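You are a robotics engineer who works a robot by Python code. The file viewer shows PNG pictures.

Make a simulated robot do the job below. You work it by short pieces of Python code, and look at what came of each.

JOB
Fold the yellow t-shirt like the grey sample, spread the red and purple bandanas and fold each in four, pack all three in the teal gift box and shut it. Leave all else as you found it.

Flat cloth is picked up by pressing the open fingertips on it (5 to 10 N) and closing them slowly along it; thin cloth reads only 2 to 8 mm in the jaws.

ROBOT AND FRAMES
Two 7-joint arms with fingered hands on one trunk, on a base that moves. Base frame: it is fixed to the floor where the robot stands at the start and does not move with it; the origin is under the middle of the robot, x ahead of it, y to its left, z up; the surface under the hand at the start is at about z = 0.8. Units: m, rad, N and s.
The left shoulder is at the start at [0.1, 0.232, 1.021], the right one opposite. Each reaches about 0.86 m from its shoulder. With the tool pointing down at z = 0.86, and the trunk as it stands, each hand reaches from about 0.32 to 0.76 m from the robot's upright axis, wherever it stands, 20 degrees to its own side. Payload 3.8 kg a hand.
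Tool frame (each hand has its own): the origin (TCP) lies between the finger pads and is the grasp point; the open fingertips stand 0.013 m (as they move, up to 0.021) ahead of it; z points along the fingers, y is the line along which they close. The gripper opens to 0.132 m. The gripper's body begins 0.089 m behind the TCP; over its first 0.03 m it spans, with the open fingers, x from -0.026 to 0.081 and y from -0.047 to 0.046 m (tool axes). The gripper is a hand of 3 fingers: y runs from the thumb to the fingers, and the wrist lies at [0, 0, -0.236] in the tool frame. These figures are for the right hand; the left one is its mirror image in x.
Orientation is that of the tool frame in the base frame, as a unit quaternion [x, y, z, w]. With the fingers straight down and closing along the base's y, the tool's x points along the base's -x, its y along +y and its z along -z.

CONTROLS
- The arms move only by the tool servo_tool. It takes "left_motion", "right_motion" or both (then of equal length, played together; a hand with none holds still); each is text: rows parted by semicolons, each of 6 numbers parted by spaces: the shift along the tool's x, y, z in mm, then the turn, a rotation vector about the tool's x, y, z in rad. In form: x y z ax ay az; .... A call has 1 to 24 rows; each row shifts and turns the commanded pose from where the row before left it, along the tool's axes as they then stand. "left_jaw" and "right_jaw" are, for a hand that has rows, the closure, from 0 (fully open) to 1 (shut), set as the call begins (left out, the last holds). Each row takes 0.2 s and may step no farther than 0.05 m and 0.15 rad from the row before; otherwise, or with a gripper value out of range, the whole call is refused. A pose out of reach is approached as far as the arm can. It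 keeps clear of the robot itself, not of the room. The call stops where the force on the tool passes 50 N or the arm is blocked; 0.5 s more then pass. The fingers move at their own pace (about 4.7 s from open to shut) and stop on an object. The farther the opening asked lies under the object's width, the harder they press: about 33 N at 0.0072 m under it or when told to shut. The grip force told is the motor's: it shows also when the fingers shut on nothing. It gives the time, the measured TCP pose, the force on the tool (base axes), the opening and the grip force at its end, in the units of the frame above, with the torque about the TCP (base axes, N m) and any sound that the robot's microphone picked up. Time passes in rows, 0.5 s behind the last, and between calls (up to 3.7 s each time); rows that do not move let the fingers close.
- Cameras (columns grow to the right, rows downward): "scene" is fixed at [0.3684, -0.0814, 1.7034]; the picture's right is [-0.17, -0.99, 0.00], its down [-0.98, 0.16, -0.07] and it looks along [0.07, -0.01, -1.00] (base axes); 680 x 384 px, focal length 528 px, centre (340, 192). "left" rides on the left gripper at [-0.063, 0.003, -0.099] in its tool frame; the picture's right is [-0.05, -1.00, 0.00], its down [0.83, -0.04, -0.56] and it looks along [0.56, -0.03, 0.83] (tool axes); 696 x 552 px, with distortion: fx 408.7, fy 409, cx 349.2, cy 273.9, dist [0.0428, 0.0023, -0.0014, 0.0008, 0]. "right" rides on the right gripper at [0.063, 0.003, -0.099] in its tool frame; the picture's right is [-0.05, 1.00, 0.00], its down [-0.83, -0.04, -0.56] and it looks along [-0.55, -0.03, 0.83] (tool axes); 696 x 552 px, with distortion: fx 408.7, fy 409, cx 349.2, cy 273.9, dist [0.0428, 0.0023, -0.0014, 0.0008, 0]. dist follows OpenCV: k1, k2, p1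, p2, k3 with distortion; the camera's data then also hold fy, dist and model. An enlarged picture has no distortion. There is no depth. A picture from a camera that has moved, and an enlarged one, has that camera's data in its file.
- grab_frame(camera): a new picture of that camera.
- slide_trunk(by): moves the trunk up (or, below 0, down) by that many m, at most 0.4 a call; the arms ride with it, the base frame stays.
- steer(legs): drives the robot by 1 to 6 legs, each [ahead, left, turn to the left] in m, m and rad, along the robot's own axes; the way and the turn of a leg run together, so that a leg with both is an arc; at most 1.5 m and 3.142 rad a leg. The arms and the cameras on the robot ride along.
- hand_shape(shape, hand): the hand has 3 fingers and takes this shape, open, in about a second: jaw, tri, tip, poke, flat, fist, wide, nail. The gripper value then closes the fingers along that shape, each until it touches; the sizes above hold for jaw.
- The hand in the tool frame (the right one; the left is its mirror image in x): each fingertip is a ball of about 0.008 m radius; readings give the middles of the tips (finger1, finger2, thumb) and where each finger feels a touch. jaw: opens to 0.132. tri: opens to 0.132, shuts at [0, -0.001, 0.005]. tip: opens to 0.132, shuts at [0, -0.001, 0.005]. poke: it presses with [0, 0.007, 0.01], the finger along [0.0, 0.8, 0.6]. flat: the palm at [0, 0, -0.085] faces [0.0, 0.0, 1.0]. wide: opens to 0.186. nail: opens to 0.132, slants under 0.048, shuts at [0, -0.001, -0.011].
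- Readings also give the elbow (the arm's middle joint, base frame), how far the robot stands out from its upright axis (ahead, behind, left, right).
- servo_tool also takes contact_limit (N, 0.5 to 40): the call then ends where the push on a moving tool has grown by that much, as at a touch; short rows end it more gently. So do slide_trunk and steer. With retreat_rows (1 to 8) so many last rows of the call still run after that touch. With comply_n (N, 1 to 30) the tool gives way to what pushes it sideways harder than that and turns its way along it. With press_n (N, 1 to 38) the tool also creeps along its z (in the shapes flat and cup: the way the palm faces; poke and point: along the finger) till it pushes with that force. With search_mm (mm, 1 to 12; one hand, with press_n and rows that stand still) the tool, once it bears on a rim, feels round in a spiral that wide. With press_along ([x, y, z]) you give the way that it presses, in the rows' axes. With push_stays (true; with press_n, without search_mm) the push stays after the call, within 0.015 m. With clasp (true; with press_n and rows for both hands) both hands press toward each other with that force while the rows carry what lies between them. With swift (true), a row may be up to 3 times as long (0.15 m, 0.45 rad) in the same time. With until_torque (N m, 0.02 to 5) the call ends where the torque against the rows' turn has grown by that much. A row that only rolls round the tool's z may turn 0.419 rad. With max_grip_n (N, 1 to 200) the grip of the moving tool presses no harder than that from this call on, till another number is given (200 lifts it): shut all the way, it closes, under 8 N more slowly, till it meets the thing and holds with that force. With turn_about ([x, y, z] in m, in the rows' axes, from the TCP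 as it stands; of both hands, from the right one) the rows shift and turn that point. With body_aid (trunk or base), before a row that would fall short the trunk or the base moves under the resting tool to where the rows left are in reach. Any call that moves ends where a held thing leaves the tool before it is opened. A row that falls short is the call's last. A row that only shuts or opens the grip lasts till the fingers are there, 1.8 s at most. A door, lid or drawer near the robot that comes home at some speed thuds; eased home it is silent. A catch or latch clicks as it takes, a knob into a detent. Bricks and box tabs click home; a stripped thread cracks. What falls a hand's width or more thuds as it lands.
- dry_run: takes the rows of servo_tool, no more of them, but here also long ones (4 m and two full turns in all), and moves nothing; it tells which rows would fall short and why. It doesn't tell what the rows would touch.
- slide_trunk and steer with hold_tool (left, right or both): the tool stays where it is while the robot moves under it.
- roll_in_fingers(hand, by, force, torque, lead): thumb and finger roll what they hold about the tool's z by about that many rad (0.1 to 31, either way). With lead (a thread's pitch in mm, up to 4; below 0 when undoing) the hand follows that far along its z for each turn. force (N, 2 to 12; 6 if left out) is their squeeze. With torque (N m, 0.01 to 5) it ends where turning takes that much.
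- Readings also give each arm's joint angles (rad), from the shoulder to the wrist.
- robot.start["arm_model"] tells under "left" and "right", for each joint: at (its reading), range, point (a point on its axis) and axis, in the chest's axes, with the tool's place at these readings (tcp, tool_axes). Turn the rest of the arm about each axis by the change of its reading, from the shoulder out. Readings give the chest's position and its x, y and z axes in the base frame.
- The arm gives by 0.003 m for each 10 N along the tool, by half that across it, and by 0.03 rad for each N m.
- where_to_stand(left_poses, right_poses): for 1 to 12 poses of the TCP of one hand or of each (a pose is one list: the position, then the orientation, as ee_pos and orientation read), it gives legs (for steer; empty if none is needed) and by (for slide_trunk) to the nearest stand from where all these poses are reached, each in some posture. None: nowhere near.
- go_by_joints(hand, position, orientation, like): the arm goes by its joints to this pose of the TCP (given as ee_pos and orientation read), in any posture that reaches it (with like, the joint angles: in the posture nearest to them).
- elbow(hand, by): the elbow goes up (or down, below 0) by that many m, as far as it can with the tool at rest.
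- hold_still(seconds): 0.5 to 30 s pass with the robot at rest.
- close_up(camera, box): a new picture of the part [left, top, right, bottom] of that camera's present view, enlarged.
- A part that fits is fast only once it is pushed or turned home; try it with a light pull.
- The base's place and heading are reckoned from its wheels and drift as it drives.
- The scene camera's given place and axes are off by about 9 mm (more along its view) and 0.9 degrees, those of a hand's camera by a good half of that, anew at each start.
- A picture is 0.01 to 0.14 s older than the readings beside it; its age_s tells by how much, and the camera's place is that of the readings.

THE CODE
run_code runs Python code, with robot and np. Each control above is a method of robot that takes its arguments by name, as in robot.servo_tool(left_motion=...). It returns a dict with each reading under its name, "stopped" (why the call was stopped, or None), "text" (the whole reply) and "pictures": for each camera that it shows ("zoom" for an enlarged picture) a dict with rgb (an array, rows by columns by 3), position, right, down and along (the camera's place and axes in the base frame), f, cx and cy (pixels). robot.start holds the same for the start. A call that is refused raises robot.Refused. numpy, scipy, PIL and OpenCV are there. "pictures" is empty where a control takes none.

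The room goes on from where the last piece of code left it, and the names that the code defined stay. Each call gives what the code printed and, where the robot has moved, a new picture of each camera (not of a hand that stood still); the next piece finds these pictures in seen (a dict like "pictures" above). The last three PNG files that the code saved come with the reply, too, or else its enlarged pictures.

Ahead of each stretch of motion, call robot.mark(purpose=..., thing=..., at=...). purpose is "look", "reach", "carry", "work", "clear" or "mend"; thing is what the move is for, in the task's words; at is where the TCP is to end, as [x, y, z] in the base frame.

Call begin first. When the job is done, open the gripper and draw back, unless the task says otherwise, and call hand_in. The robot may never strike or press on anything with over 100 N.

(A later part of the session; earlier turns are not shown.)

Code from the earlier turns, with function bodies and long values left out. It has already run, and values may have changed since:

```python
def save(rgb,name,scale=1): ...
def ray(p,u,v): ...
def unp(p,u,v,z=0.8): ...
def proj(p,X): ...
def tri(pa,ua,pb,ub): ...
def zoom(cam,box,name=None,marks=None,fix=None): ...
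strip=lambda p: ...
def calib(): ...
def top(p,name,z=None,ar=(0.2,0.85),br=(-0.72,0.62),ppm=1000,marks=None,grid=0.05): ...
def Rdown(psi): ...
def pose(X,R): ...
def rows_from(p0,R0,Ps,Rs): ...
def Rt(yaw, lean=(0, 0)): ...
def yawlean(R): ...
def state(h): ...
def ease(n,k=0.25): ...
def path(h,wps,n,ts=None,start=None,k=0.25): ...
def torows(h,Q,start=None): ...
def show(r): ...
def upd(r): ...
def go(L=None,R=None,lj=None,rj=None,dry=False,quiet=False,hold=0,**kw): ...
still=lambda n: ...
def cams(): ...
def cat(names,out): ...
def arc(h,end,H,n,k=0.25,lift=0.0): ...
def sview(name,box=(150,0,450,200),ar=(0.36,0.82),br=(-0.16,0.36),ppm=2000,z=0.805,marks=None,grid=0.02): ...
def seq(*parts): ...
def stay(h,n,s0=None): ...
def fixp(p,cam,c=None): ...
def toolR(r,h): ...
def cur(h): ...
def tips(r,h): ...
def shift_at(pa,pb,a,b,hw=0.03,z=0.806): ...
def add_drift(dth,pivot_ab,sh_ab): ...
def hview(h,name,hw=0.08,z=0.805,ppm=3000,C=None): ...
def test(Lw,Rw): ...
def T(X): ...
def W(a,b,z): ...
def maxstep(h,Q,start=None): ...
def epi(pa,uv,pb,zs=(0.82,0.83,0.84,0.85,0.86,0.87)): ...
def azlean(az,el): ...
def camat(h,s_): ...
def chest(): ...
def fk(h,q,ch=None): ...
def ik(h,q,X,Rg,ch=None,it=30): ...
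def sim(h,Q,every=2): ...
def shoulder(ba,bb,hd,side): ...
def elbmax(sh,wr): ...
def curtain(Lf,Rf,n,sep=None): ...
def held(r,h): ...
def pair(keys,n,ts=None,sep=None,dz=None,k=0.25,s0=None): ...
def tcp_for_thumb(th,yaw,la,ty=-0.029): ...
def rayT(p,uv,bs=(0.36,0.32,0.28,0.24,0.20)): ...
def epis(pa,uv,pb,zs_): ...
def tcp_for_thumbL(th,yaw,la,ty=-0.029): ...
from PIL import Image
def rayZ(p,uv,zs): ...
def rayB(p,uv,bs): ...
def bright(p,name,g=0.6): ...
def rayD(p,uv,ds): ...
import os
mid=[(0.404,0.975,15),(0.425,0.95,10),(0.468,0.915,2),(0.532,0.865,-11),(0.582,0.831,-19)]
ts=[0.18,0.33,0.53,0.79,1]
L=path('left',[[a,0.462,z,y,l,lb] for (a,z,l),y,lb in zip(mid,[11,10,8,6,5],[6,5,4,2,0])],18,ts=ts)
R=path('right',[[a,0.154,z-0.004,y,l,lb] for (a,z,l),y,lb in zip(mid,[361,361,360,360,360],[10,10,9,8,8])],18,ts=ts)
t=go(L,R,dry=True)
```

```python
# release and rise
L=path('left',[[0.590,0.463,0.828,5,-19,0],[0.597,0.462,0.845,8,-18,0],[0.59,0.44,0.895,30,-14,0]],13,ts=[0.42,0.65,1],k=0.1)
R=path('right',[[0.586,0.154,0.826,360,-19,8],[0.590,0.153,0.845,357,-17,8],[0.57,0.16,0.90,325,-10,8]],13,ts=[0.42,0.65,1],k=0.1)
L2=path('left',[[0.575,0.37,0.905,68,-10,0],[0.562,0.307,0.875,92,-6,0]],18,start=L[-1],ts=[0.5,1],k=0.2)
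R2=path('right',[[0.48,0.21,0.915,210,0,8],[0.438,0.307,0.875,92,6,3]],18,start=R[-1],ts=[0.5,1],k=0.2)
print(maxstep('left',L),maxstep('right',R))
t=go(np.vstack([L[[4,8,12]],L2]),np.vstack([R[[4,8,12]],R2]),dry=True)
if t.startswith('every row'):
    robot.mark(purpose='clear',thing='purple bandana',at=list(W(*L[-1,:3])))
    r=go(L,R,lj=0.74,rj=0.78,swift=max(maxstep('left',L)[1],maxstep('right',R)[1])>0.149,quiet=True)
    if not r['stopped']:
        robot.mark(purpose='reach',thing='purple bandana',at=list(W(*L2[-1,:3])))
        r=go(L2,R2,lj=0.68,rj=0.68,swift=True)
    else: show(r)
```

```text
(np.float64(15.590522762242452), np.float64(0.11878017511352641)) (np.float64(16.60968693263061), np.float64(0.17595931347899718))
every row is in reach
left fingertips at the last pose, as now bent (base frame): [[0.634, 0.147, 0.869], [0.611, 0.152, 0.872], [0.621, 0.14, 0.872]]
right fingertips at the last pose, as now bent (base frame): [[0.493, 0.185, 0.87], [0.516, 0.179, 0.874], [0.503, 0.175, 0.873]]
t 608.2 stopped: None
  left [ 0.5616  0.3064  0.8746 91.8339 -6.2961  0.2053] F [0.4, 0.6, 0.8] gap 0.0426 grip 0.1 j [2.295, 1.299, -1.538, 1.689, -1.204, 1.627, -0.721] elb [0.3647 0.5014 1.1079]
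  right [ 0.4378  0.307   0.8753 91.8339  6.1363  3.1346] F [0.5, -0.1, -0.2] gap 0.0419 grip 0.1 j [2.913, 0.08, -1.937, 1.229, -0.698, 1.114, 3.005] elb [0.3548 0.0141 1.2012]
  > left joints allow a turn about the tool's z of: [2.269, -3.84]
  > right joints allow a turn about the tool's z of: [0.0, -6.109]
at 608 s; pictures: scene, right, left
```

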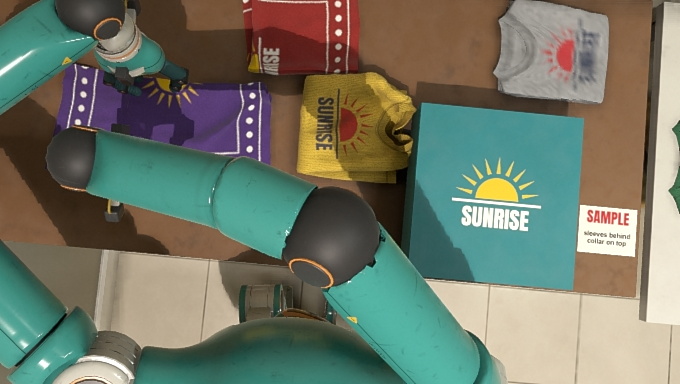

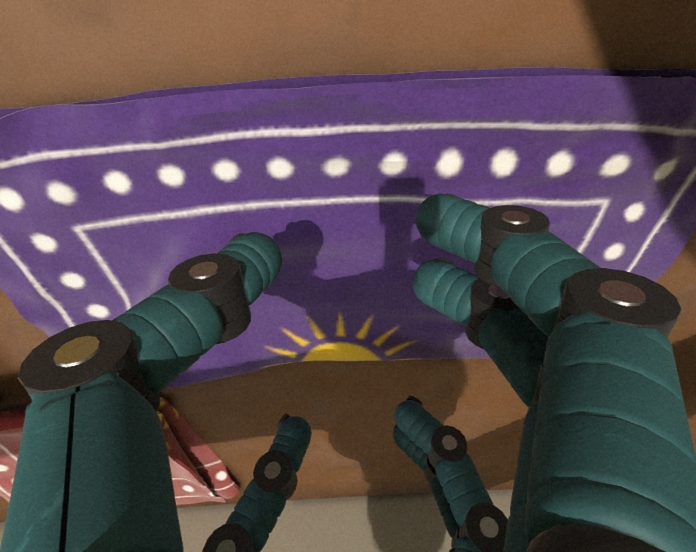

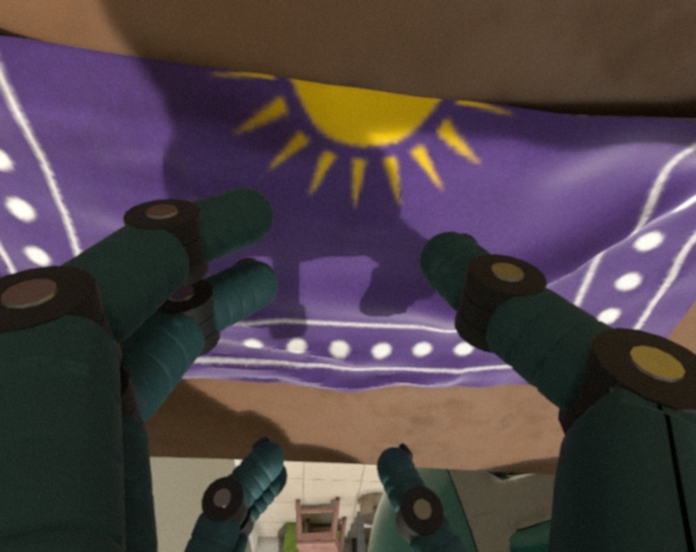

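```python
ims=[]
for h,z in (('left',0.815),('right',0.808)):
    p=fixp(robot.grab_frame(camera=h)['pictures'][h],h)
    top(p,'tmp.png',z=z,ar=(0.38,0.62),br=(0.10,0.52),ppm=1700,grid=0.02,marks=T(tips(r,h))); ims.append(Image.open('tmp.png').copy())
im=Image.new('RGB',(ims[0].width,ims[0].height*2)); im.paste(ims[0],(0,0)); im.paste(ims[1],(0,ims[0].height)); im.save('both.png'); os.remove('tmp.png')
sview('sv.png',box=(20,20,320,270),ar=(0.38,0.62),br=(0.10,0.52),ppm=1700,z=0.81)
```

```text
at 608 s; pictures: both.png, sv.png
```

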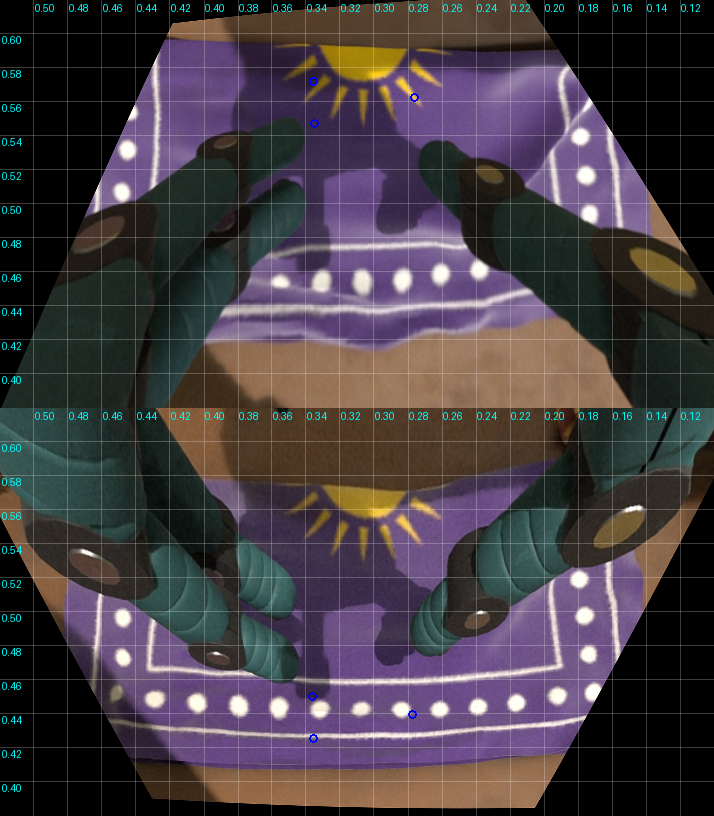

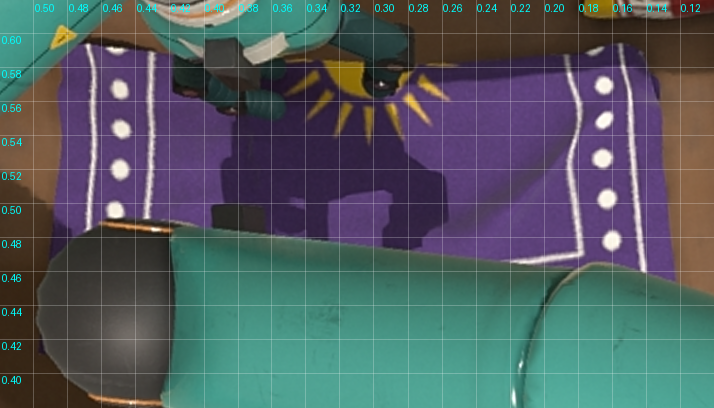

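```python
Lw=[0.565,0.301,0.8225,92,-4,0]; Rw=[0.439,0.303,0.8175,95,4,0]
L=path('left',[Lw],7); R=path('right',[Rw],7)
t=go(L,R,dry=True)
if t.startswith('every row'):
    robot.mark(purpose='reach',thing='purple bandana',at=list(W(*Lw[:3])))
    r=go(L,R,quiet=True)
    r=go(still(3),still(3),press_n=7)
    r=go(still(11),still(11),lj=1,rj=1,press_n=7)
    print(held(r,'left'),held(r,'right'))
```

```text
every row is in reach
left fingertips at the last pose, as now bent (base frame): [[0.642, 0.166, 0.817], [0.619, 0.172, 0.819], [0.617, 0.111, 0.819]]
right fingertips at the last pose, as now bent (base frame): [[0.497, 0.206, 0.812], [0.521, 0.202, 0.813], [0.499, 0.146, 0.814]]
t 611.0 stopped: None
  left [ 0.5643  0.3008  0.8185 91.9748 -3.5188  0.2732] F [0.0, 1.0, 6.5] gap 0.0432 grip 0.1 j [2.196, 1.293, -1.553, 1.763, -1.312, 1.485, -0.67] elb [0.3687 0.506  1.0859]
  right [ 0.4392  0.3045  0.8129 94.9634  4.1025  0.5044] F [0.4, 0.2, 6.4] gap 0.0422 grip 0.0 j [2.805, 0.005, -1.979, 1.192, -0.735, 1.084, 2.955] elb [0.3678 0.0299 1.162 ]
  > left joints allow a turn about the tool's z of: [2.269, -3.665]
  > right joints allow a turn about the tool's z of: [0.175, -6.109]
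t 616.0 stopped: None
  left [ 0.5639  0.3008  0.8188 91.9748 -3.5974  0.0294] F [-0.4, 0.3, 6.3] gap 0.0 grip 33.2 j [2.192, 1.297, -1.55, 1.763, -1.309, 1.485, -0.674] elb [0.3686 0.5066 1.0851]
  right [ 0.4399  0.3038  0.8123 94.9634  4.2557  0.299 ] F [0.7, -0.1, 7.2] gap 0.0 grip 32.7 j [2.805, 0.002, -1.981, 1.189, -0.735, 1.087, 2.955] elb [0.3675 0.031  1.1619]
  > left joints allow a turn about the tool's z of: [2.269, -3.665]
  > right joints allow a turn about the tool's z of: [0.175, -6.109]
0.013999999999999999 0.0085
at 616 s; pictures: scene, right, left
```

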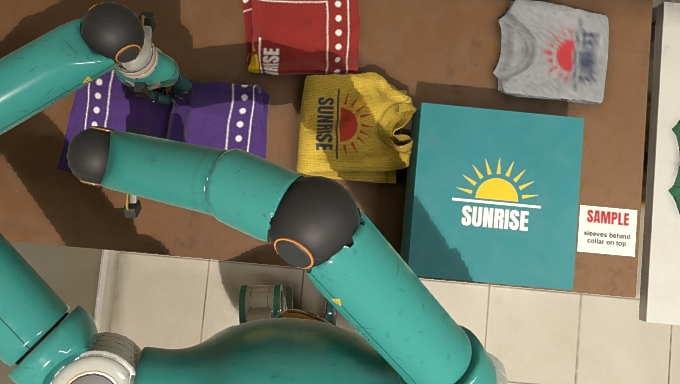

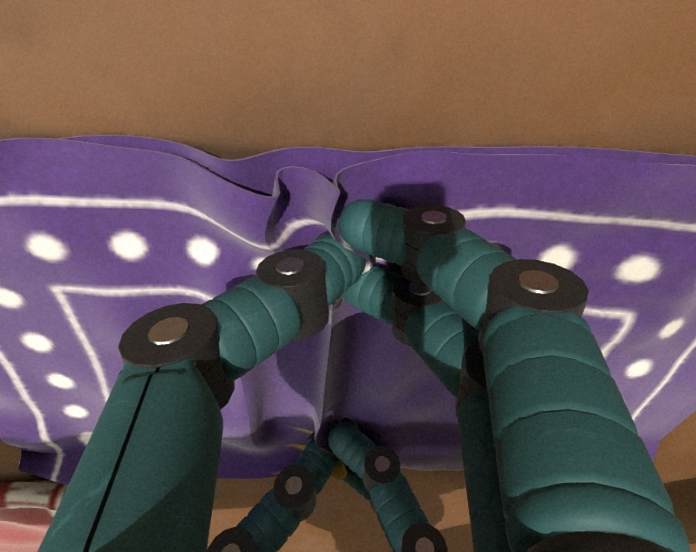

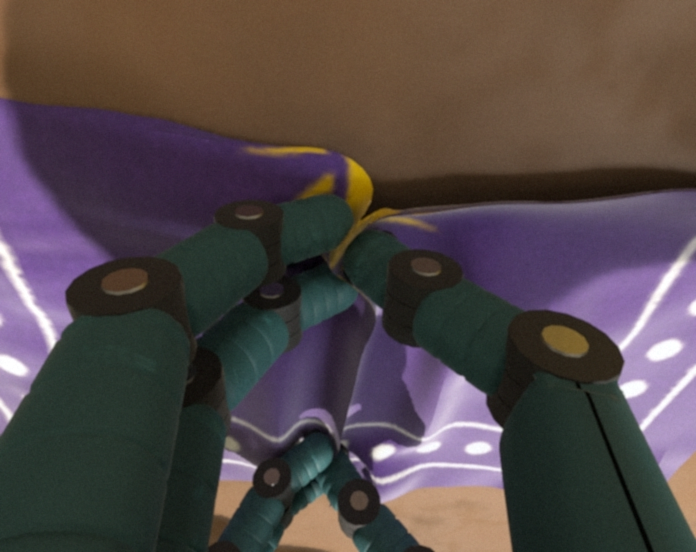

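```python
z1=fixp(zoom('right',(150,100,450,330)),'right'); bright(z1,'z1.png',0.7)
z2=fixp(zoom('left',(220,370,460,552)),'left'); bright(z2,'z2.png',0.7)
sview('sv.png',box=(20,20,320,270),ar=(0.38,0.62),br=(0.10,0.52),ppm=1700,z=0.81)
print(np.round(r['right_fingertips'],4),np.round(r['left_fingertips'],4))
```

```text
[[ 0.0125  0.0053  0.0039]
 [-0.0116  0.0037  0.005 ]
 [-0.0002 -0.0032  0.0033]] [[-0.0118  0.0072  0.0036]
 [ 0.0122  0.0035  0.0064]
 [-0.0002 -0.0068  0.0042]]
at 616 s; pictures: z1.png, z2.png, sv.png
```

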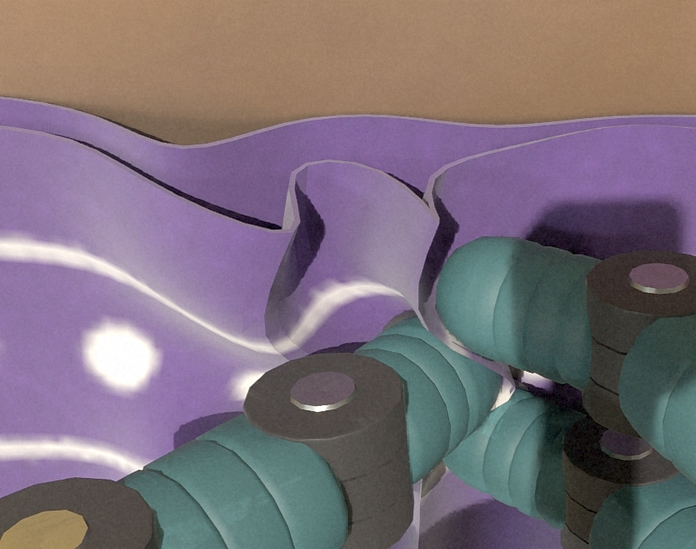

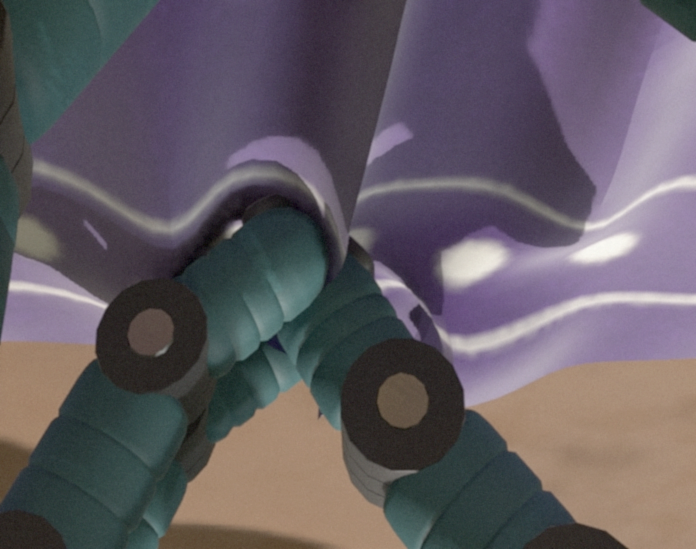

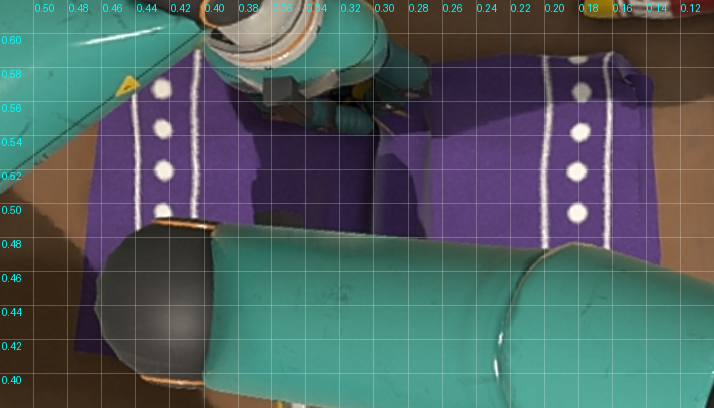

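```python
p=fixp(robot.grab_frame(camera='right')['pictures']['right'],'right')
top(p,'tmp.png',z=0.812,ar=(0.39,0.50),br=(0.22,0.38),ppm=4500,grid=0.01,marks=T(tips(r,'right')))
```

```text
at 616 s; pictures: tmp.png
```

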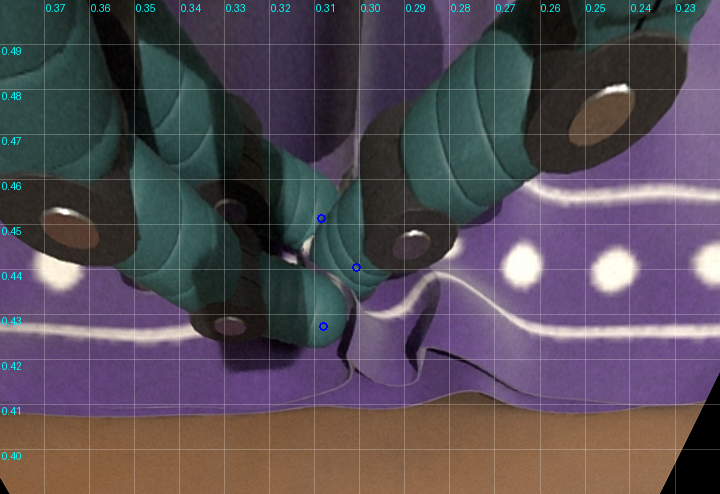

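```python
robot.mark(purpose='mend',thing='purple bandana',at=list(W(0.450,0.302,0.8135)))
s=state('right')
R=path('right',[[s[0],0.303,0.8135,95,4,0.5],[s[0],0.303,0.8137,95,4,0.5],[0.444,0.302,0.830,95,4,1],[0.450,0.302,0.8175,95,4,1.5]],14,ts=[0.1,0.5,0.75,1],k=0.05)
r=go(R=R,rj=0.56)
r=go(R=still(3),press_n=9.5)
z1=fixp(zoom('right',(100,80,600,400)),'right'); bright(z1,'z1.png',0.7)
```

```text
t 619.2 stopped: None
  left [ 0.5641  0.3006  0.8187 91.9748 -3.5801 -0.0839] F [-0.4, 0.0, 6.3] gap 0.0 grip 33.7 j [2.192, 1.297, -1.548, 1.763, -1.307, 1.484, -0.674] elb [0.3686 0.5066 1.0851]
  right [ 0.4499  0.3015  0.8147 94.9634  3.735   1.2537] F [0.6, 0.1, 0.1] gap 0.0576 grip 0.1 j [2.789, 0.028, -1.983, 1.187, -0.737, 1.082, 2.932] elb [0.3748 0.0236 1.1608]
  > right joints allow a turn about the tool's z of: [0.175, -6.109]
t 620.0 stopped: None
  left [ 0.564   0.3006  0.8187 91.9748 -3.4669 -0.0666] F [0.5, -0.3, 6.3] gap 0.0 grip 32.6 j [2.192, 1.297, -1.55, 1.763, -1.309, 1.484, -0.674] elb [0.3686 0.5066 1.0851]
  right [ 0.4498  0.3018  0.813  94.9634  3.7147  1.3665] F [-1.3, -0.2, 11.1] gap 0.0582 grip 0.0 j [2.786, 0.024, -1.984, 1.185, -0.738, 1.079, 2.934] elb [0.3748 0.0247 1.1601]
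  > right joints allow a turn about the tool's z of: [0.175, -6.109]
at 620 s; pictures: scene, right, z1.png
```

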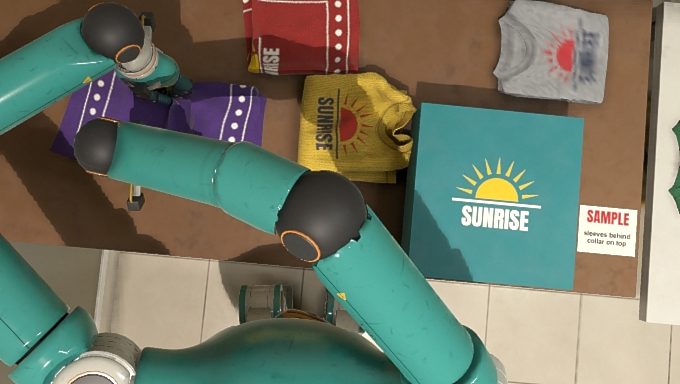

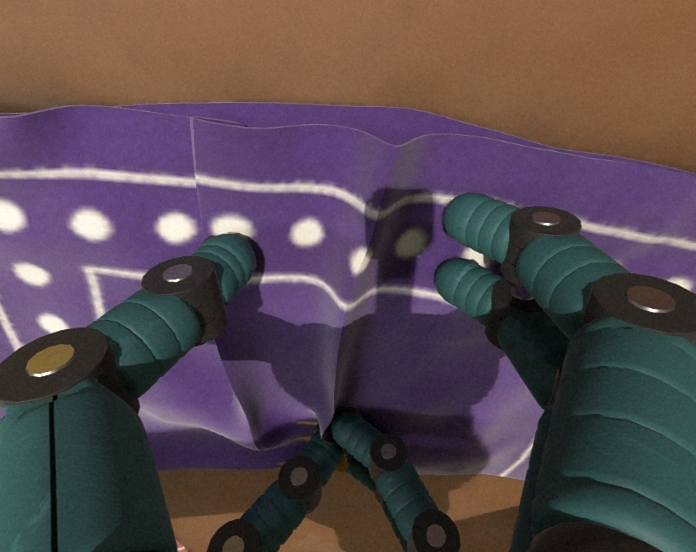

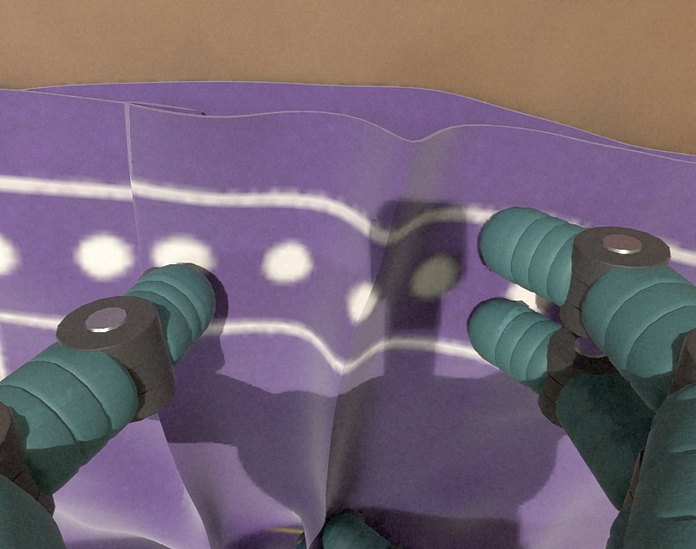

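```python
p=fixp(robot.grab_frame(camera='right')['pictures']['right'],'right')
top(p,'tmp.png',z=0.808,ar=(0.39,0.56),br=(0.16,0.46),ppm=2800,grid=0.02,marks=T(tips(r,'right')))
sview('sv.png',box=(20,20,320,270),ar=(0.38,0.62),br=(0.10,0.52),ppm=1700,z=0.81)
```

```text
at 620 s; pictures: tmp.png, sv.png
```

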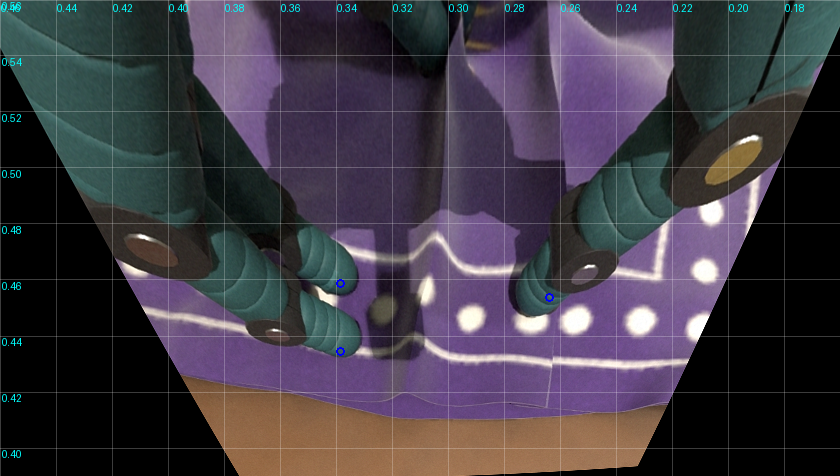

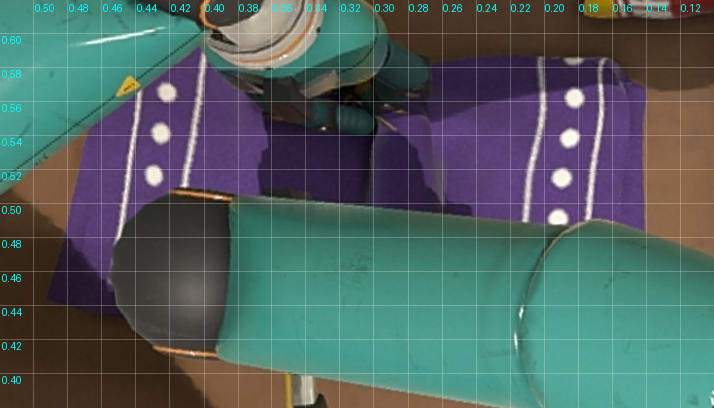

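```python
robot.mark(purpose='mend',thing='purple bandana',at=list(W(0.452,0.322,0.8135)))
R=path('right',[[0.450,0.305,0.831,95,4,1.5],[0.452,0.319,0.832,95,4,1.5],[0.452,0.322,0.8165,95,4,1.5]],7,ts=[0.3,0.65,1],k=0.1)
r=go(R=R,quiet=True)
r=go(R=still(3),press_n=9,quiet=True)
r=go(R=still(13),rj=1,press_n=9)
print(held(r,'left'),held(r,'right'))
z1=fixp(zoom('right',(150,100,500,370)),'right'); bright(z1,'z1.png',0.7)
```

```text
t 628.7 stopped: None
  left [ 0.564   0.3006  0.8187 91.9748 -3.5974  0.0294] F [-0.2, -0.1, 6.0] gap 0.0 grip 32.9 j [2.192, 1.297, -1.55, 1.763, -1.309, 1.484, -0.674] elb [0.3686 0.5066 1.0851]
  right [ 0.4533  0.3219  0.812  95.3061  4.2957  1.3681] F [1.8, -1.2, 9.2] gap 0.0035 grip 33.1 j [2.761, -0.044, -1.977, 1.059, -0.737, 1.127, 2.904] elb [0.3681 0.0404 1.1439]
  > right joints allow a turn about the tool's z of: [0.349, -6.109]
0.0124 0.0157
at 629 s; pictures: scene, right, z1.png
```

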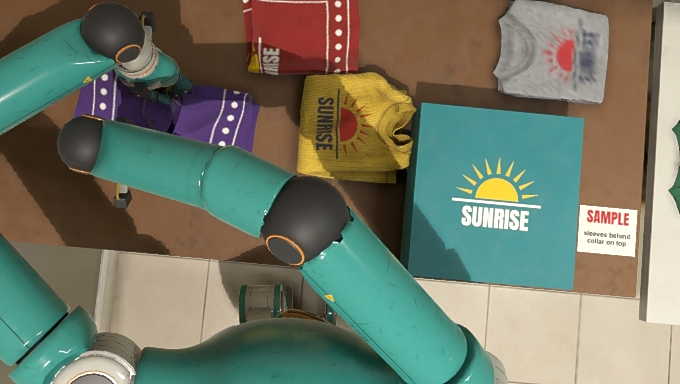

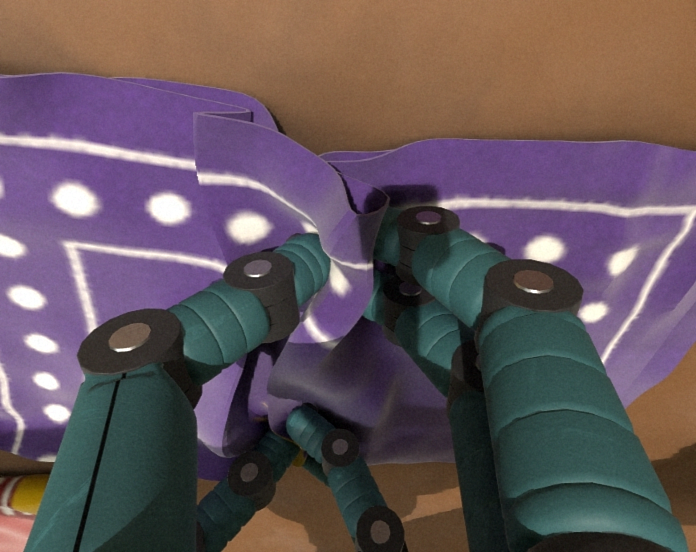

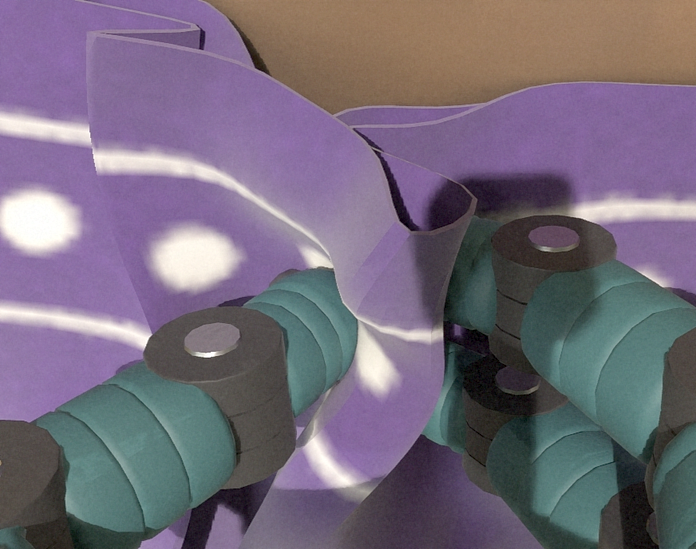

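```python
L,R=pair([(0.509,0.311,0.90,-8,3,0),(0.515,0.305,0.985,10,12,0),(0.56,0.262,1.012,90,30,0)],24,ts=[0.22,0.45,1],sep=0.118,dz=0.012)
u=ease(24,0.25); L[:,3]-=11*u; R[:,3]-=13*u
L[:,5]+=-3*u; R[:,5]+=6*u
print(L[-1].round(3),R[-1].round(3),maxstep('left',L),maxstep('right',R))
t=go(L,R,dry=True)
if t.startswith('every row'):
    robot.mark(purpose='work',thing='purple bandana',at=list(W(*L[-1,:3])))
    r=go(L,R,swift=max(maxstep('left',L)[1],maxstep('right',R)[1])>0.149)
    print(held(r,'left'),held(r,'right'))
```

```text
[  0.56    0.321   1.018 181.898  30.     -3.   ] [  0.56    0.203   1.006 183.229  30.      6.   ] (np.float64(23.101766166247984), np.float64(0.13768169813014364)) (np.float64(23.245190900485202), np.float64(0.1349690705309924))
every row is in reach
left fingertips at the last pose, as now bent (base frame): [[0.625, 0.174, 1.008], [0.623, 0.15, 1.009], [0.632, 0.16, 1.015]]
right fingertips at the last pose, as now bent (base frame): [[0.589, 0.036, 0.995], [0.597, 0.059, 0.997], [0.605, 0.044, 1.004]]
t 634.0 stopped: None
  left [  0.561    0.3205   1.0157 181.6957  30.018   -3.2801] F [-1.4, -4.7, -0.5] gap 0.0 grip 33.1 j [2.513, 1.63, -1.379, 2.075, -1.436, 1.459, 1.0] elb [0.2685 0.5584 1.1371]
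  right [  0.5587   0.2043   1.0027 183.5504  29.5969   6.5236] F [2.0, 5.0, 0.0] gap 0.0029 grip 33.2 j [2.663, 0.527, -1.422, 1.531, -1.552, 1.503, 1.588] elb [ 0.4348 -0.1217  1.1889]
  > left joints allow a turn about the tool's z of: [4.014, -1.92]
  > right joints allow a turn about the tool's z of: [1.396, -4.538]
0.011 0.0144
at 634 s; pictures: scene, right, left
```

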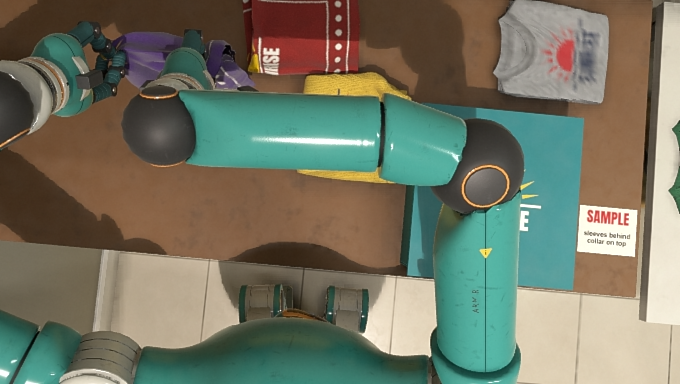

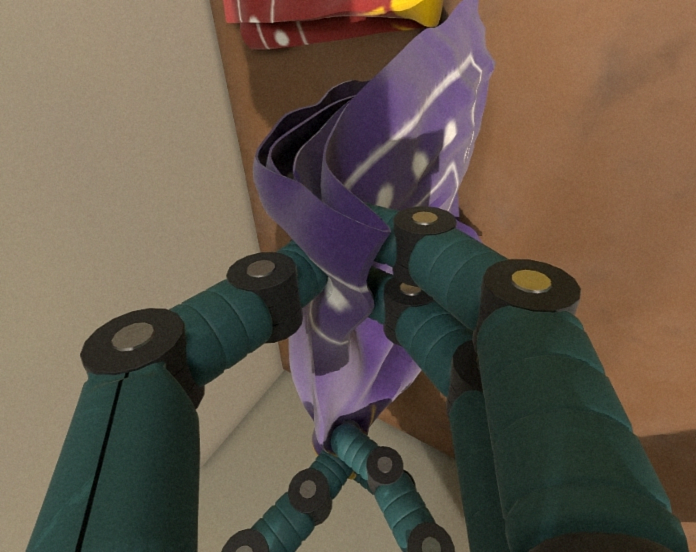

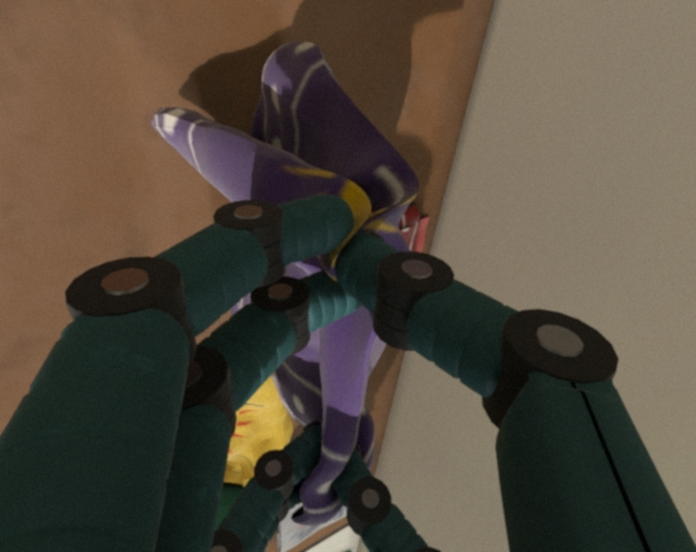

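```python
for h in ('left','right'):
    bright(robot.grab_frame(camera=h)['pictures'][h],h+'_n.png',0.7)
L,R=pair([(0.556,0.262,0.975,90,31,0),(0.528,0.262,0.955,90,31,0),(0.478,0.262,0.918,90,28,0),(0.42,0.262,0.868,90,23,0),(0.378,0.262,0.834,90,19,0)],20,ts=[0.17,0.33,0.55,0.8,1],sep=0.111,dz=0.006)
R[:,0]+=0.008*ease(20,0.25); L[:,5]+=-4*ease(20,0.25); R[:,5]+=5*ease(20,0.25)
t=go(L,R,dry=True)
```

```text
left hand would fall short: row 15, 16, 17, 18, 19 (row 15: joint 4 at its end (1 is at the shoulder); short by 0.014 m and 0.017 rad; the last pose is in reach with the trunk moved by -0.15 m; with body_aid the robot looks for a place from which the rows are in reach)
left fingertips at the last pose, as now bent (base frame): [[0.445, 0.219, 0.83], [0.445, 0.194, 0.833], [0.452, 0.206, 0.836]]
right fingertips at the last pose, as now bent (base frame): [[0.423, 0.085, 0.826], [0.43, 0.108, 0.824], [0.438, 0.094, 0.831]]
at 635 s; pictures: scene, left_n.png, right_n.png
```

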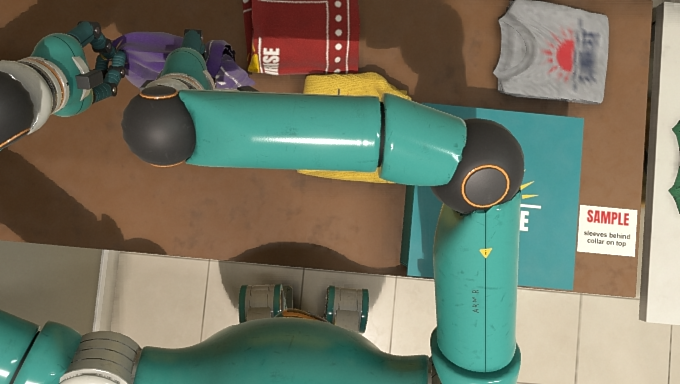

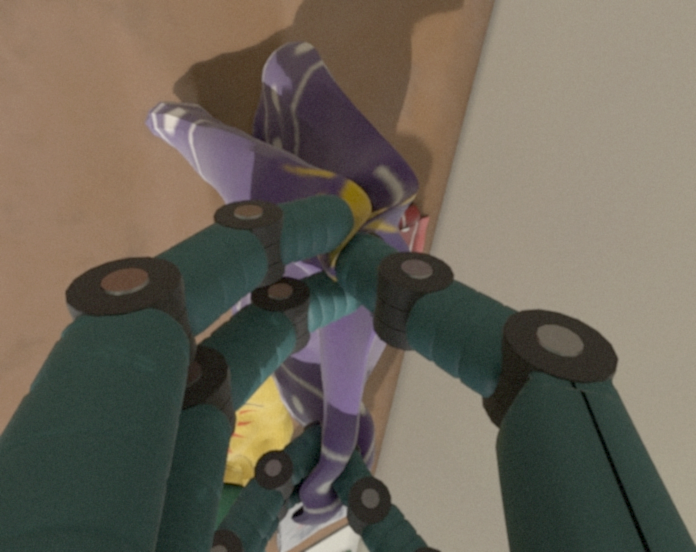

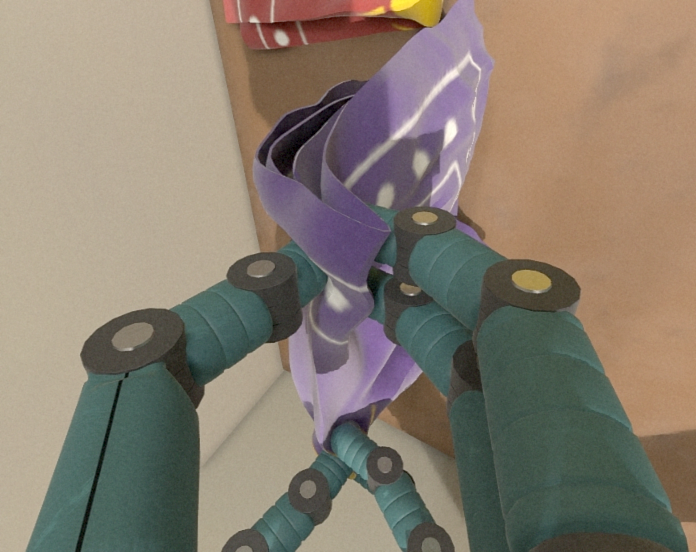

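```python
pl=fixp(robot.grab_frame(camera='left')['pictures']['left'],'left'); pr=fixp(robot.grab_frame(camera='right')['pictures']['right'],'right')
def rayZ(p,uv,zs):
    o,d=ray(p,*uv); o=T(o); d=T(d)
    print(uv,[(o+d*(z-o[2])/d[2]).round(3).tolist() for z in zs])
for uv in [(150,120),(300,45),(415,200),(240,315),(255,140)]: rayZ(pl,uv,[1.0,0.89,0.87,0.85])
print()
for uv in [(470,2),(492,70),(465,200),(482,238),(255,160),(360,82)]: rayZ(pr,uv,[1.0,0.89,0.87,0.85])
z1=fixp(zoom('left',(120,20,440,340)),'left'); bright(z1,'z1.png',0.6)
z1=fixp(zoom('scene',(90,10,280,120)),'scene'); bright(z1,'z2.png',0.8)
```

```text
(150, 120) [[0.517, 0.36, 1.0], [0.528, 0.325, 0.89], [0.53, 0.319, 0.87], [0.532, 0.313, 0.85]]
(300, 45) [[0.549, 0.373, 1.0], [0.599, 0.356, 0.89], [0.608, 0.352, 0.87], [0.617, 0.349, 0.85]]
(415, 200) [[0.591, 0.33, 1.0], [0.69, 0.26, 0.89], [0.708, 0.247, 0.87], [0.727, 0.235, 0.85]]
(240, 315) [[0.531, 0.301, 1.0], [0.559, 0.197, 0.89], [0.564, 0.179, 0.87], [0.569, 0.16, 0.85]]
(255, 140) [[0.538, 0.354, 1.0], [0.575, 0.313, 0.89], [0.581, 0.306, 0.87], [0.588, 0.298, 0.85]]

(470, 2) [[0.534, 0.144, 1.0], [0.566, 0.158, 0.89], [0.571, 0.161, 0.87], [0.577, 0.163, 0.85]]
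(492, 70) [[0.528, 0.154, 1.0], [0.552, 0.181, 0.89], [0.556, 0.186, 0.87], [0.561, 0.191, 0.85]]
(465, 200) [[0.529, 0.18, 1.0], [0.553, 0.243, 0.89], [0.557, 0.254, 0.87], [0.561, 0.266, 0.85]]
(482, 238) [[0.523, 0.189, 1.0], [0.54, 0.263, 0.89], [0.543, 0.276, 0.87], [0.546, 0.29, 0.85]]
(255, 160) [[0.59, 0.184, 1.0], [0.695, 0.25, 0.89], [0.714, 0.263, 0.87], [0.733, 0.275, 0.85]]
(360, 82) [[0.556, 0.159, 1.0], [0.615, 0.193, 0.89], [0.626, 0.199, 0.87], [0.637, 0.205, 0.85]]
at 635 s; pictures: z1.png, z2.png
```

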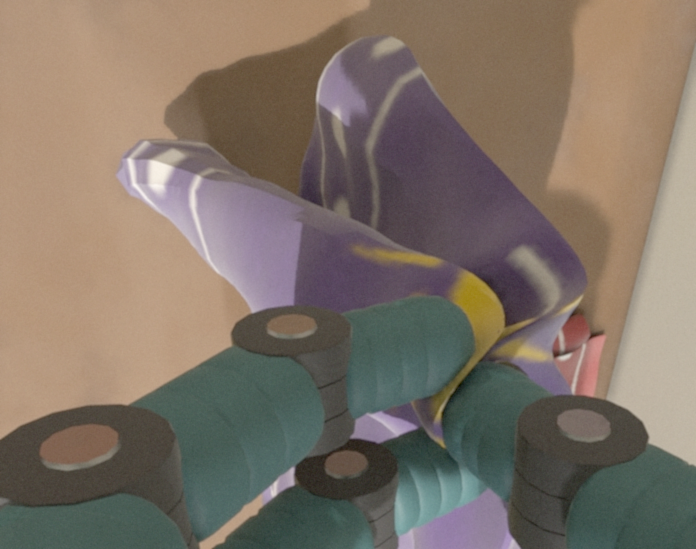

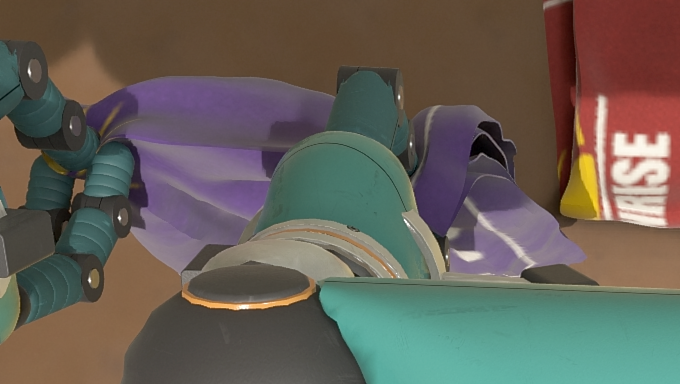

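```python
keys=[(0.64,0.325,1.015,90,32,0),(0.688,0.362,0.998,90,33,0),(0.680,0.352,0.970,90,33,0),(0.650,0.325,0.952,90,32,0),(0.60,0.318,0.916,90,29,0),(0.542,0.318,0.868,90,24,0),(0.498,0.318,0.834,90,19,0)]
L,R=pair(keys,24,ts=[0.16,0.3,0.4,0.55,0.7,0.86,1],sep=0.111,dz=0.006,k=0.15)
u=ease(24,0.15); w=np.minimum(1,u/0.3)
R[:,0]+=0.008*u; L[:,5]+=-3*u; R[:,5]+=14*w-6*np.maximum(0,u-0.4)/0.6; L[:,3]+=-12*w+8*np.maximum(0,u-0.6)/0.4
print(maxstep('left',L),maxstep('right',R))
t=go(L,R,dry=True)
if t.startswith('every row'):
    robot.mark(purpose='work',thing='purple bandana',at=list(W(*L[-1,:3])))
    r=go(L,R)
    print(held(r,'left'),held(r,'right'))
    sview('sv.png',box=(20,0,320,200),ar=(0.42,0.74),br=(0.14,0.50),ppm=2000,z=0.81)
```

```text
(np.float64(27.879657458440914), np.float64(0.034198684185213914)) (np.float64(28.787778656923145), np.float64(0.03459494182680468))
every row is in reach
left fingertips at the last pose, as now bent (base frame): [[0.576, 0.243, 0.83], [0.575, 0.218, 0.831], [0.582, 0.228, 0.835]]
right fingertips at the last pose, as now bent (base frame): [[0.554, 0.106, 0.825], [0.561, 0.129, 0.824], [0.569, 0.115, 0.831]]
t 639.9 stopped: None
  left [  0.4962   0.374    0.8359 179.015   18.6493  -2.8074] F [0.0, -1.6, 0.0] gap 0.0 grip 33.0 j [2.208, 1.857, -1.578, 2.33, -1.59, 1.189, 0.916] elb [0.2109 0.5917 1.0959]
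  right [  0.5081   0.261    0.8291 184.5183  19.4018   7.7954] F [0.7, 2.3, -0.1] gap 0.0029 grip 33.2 j [2.436, 0.311, -1.524, 1.539, -1.653, 1.321, 1.766] elb [ 0.4571 -0.066   1.1001]
  > left joints allow a turn about the tool's z of: [3.84, -2.094]
  > right joints allow a turn about the tool's z of: [1.222, -4.712]
0.011 0.0138
at 640 s; pictures: scene, right, left, sv.png
```

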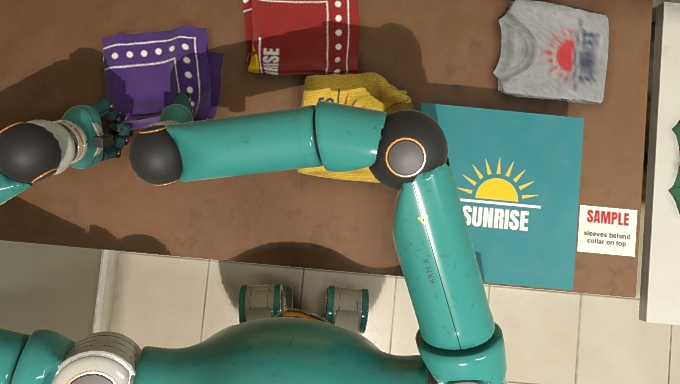

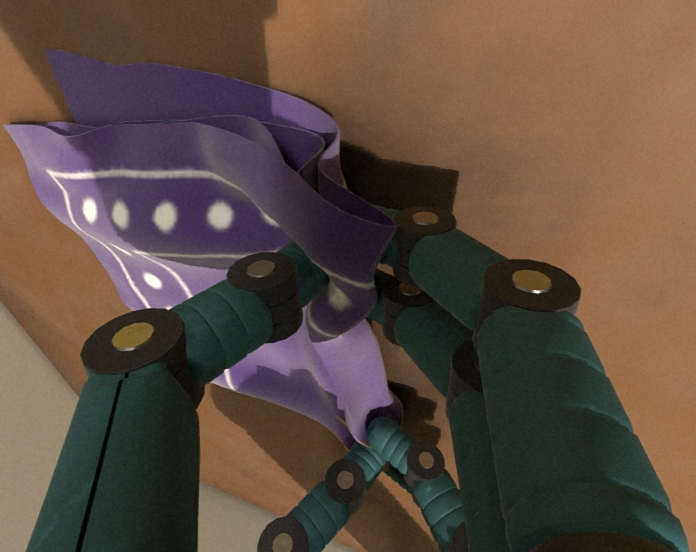

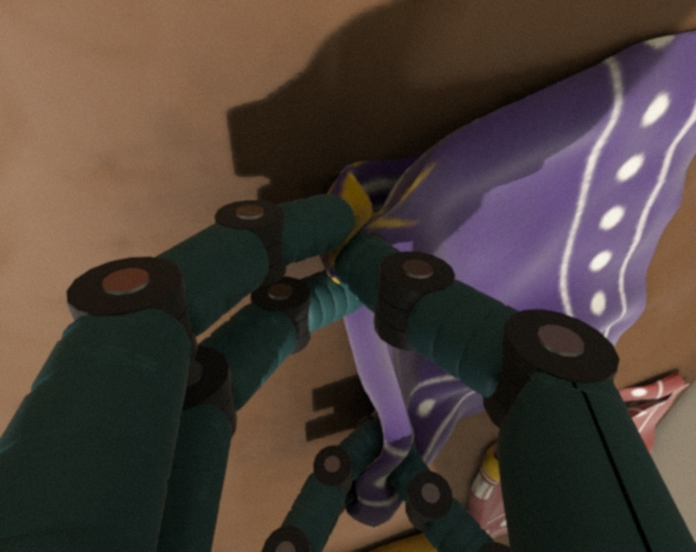

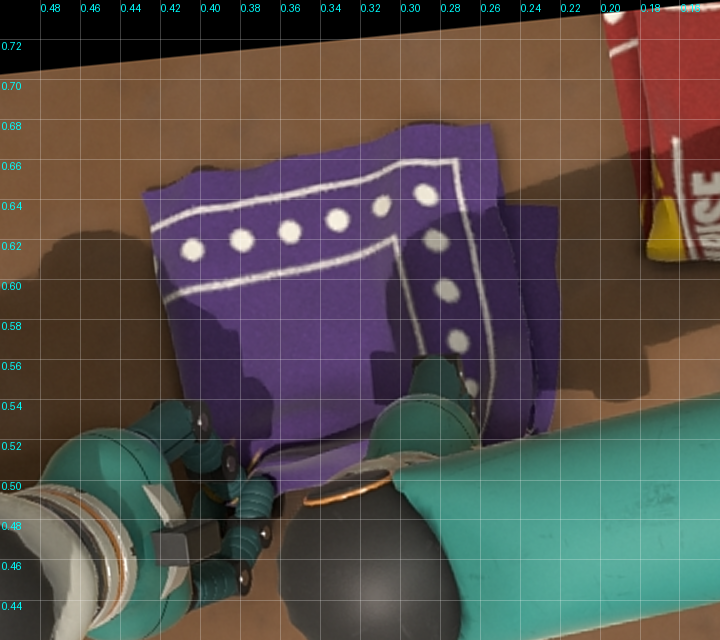

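```python
L=path('left',[[0.488,0.374,0.829,180,16,-3],[0.458,0.374,0.833,180,9,-4],[0.452,0.376,0.87,180,5,-5],[0.47,0.385,0.915,180,5,-6]],17,ts=[0.18,0.58,0.8,1],k=0.12)
R=path('right',[[0.498,0.260,0.826,184,19,8],[0.462,0.258,0.831,183,17,8],[0.452,0.25,0.87,183,12,8],[0.44,0.20,0.93,185,8,10]],17,ts=[0.18,0.58,0.8,1],k=0.12)
t=go(L,R,dry=True)
if t.startswith('every row'):
    robot.mark(purpose='clear',thing='purple bandana',at=list(W(*L[-1,:3])))
    r=go(L,R,lj=0.76,rj=0.76)
    sview('sv.png',box=(20,0,320,200),ar=(0.42,0.74),br=(0.14,0.50),ppm=2000,z=0.81)
```

```text
every row is in reach
left fingertips at the last pose, as now bent (base frame): [[0.552, 0.26, 0.91], [0.551, 0.236, 0.911], [0.559, 0.246, 0.913]]
right fingertips at the last pose, as now bent (base frame): [[0.474, 0.066, 0.926], [0.478, 0.089, 0.926], [0.488, 0.075, 0.93]]
t 643.7 stopped: None
  left [  0.4698   0.3854   0.9151 180.2575   4.9473  -6.1977] F [-0.1, 0.1, 0.3] gap 0.033 grip 0.0 j [2.304, 1.838, -1.421, 2.108, -1.178, 1.543, 0.745] elb [0.215  0.5886 1.106 ]
  right [  0.44     0.2003   0.9306 184.7156   7.8945   9.8978] F [0.8, 0.1, 0.1] gap 0.032 grip 0.1 j [2.503, 0.552, -1.3, 1.768, -1.344, 1.454, 1.765] elb [ 0.4596 -0.1359  1.1461]
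  > left joints allow a turn about the tool's z of: [3.665, -2.269]
  > right joints allow a turn about the tool's z of: [1.222, -4.712]
at 644 s; pictures: scene, right, left, sv.png
```

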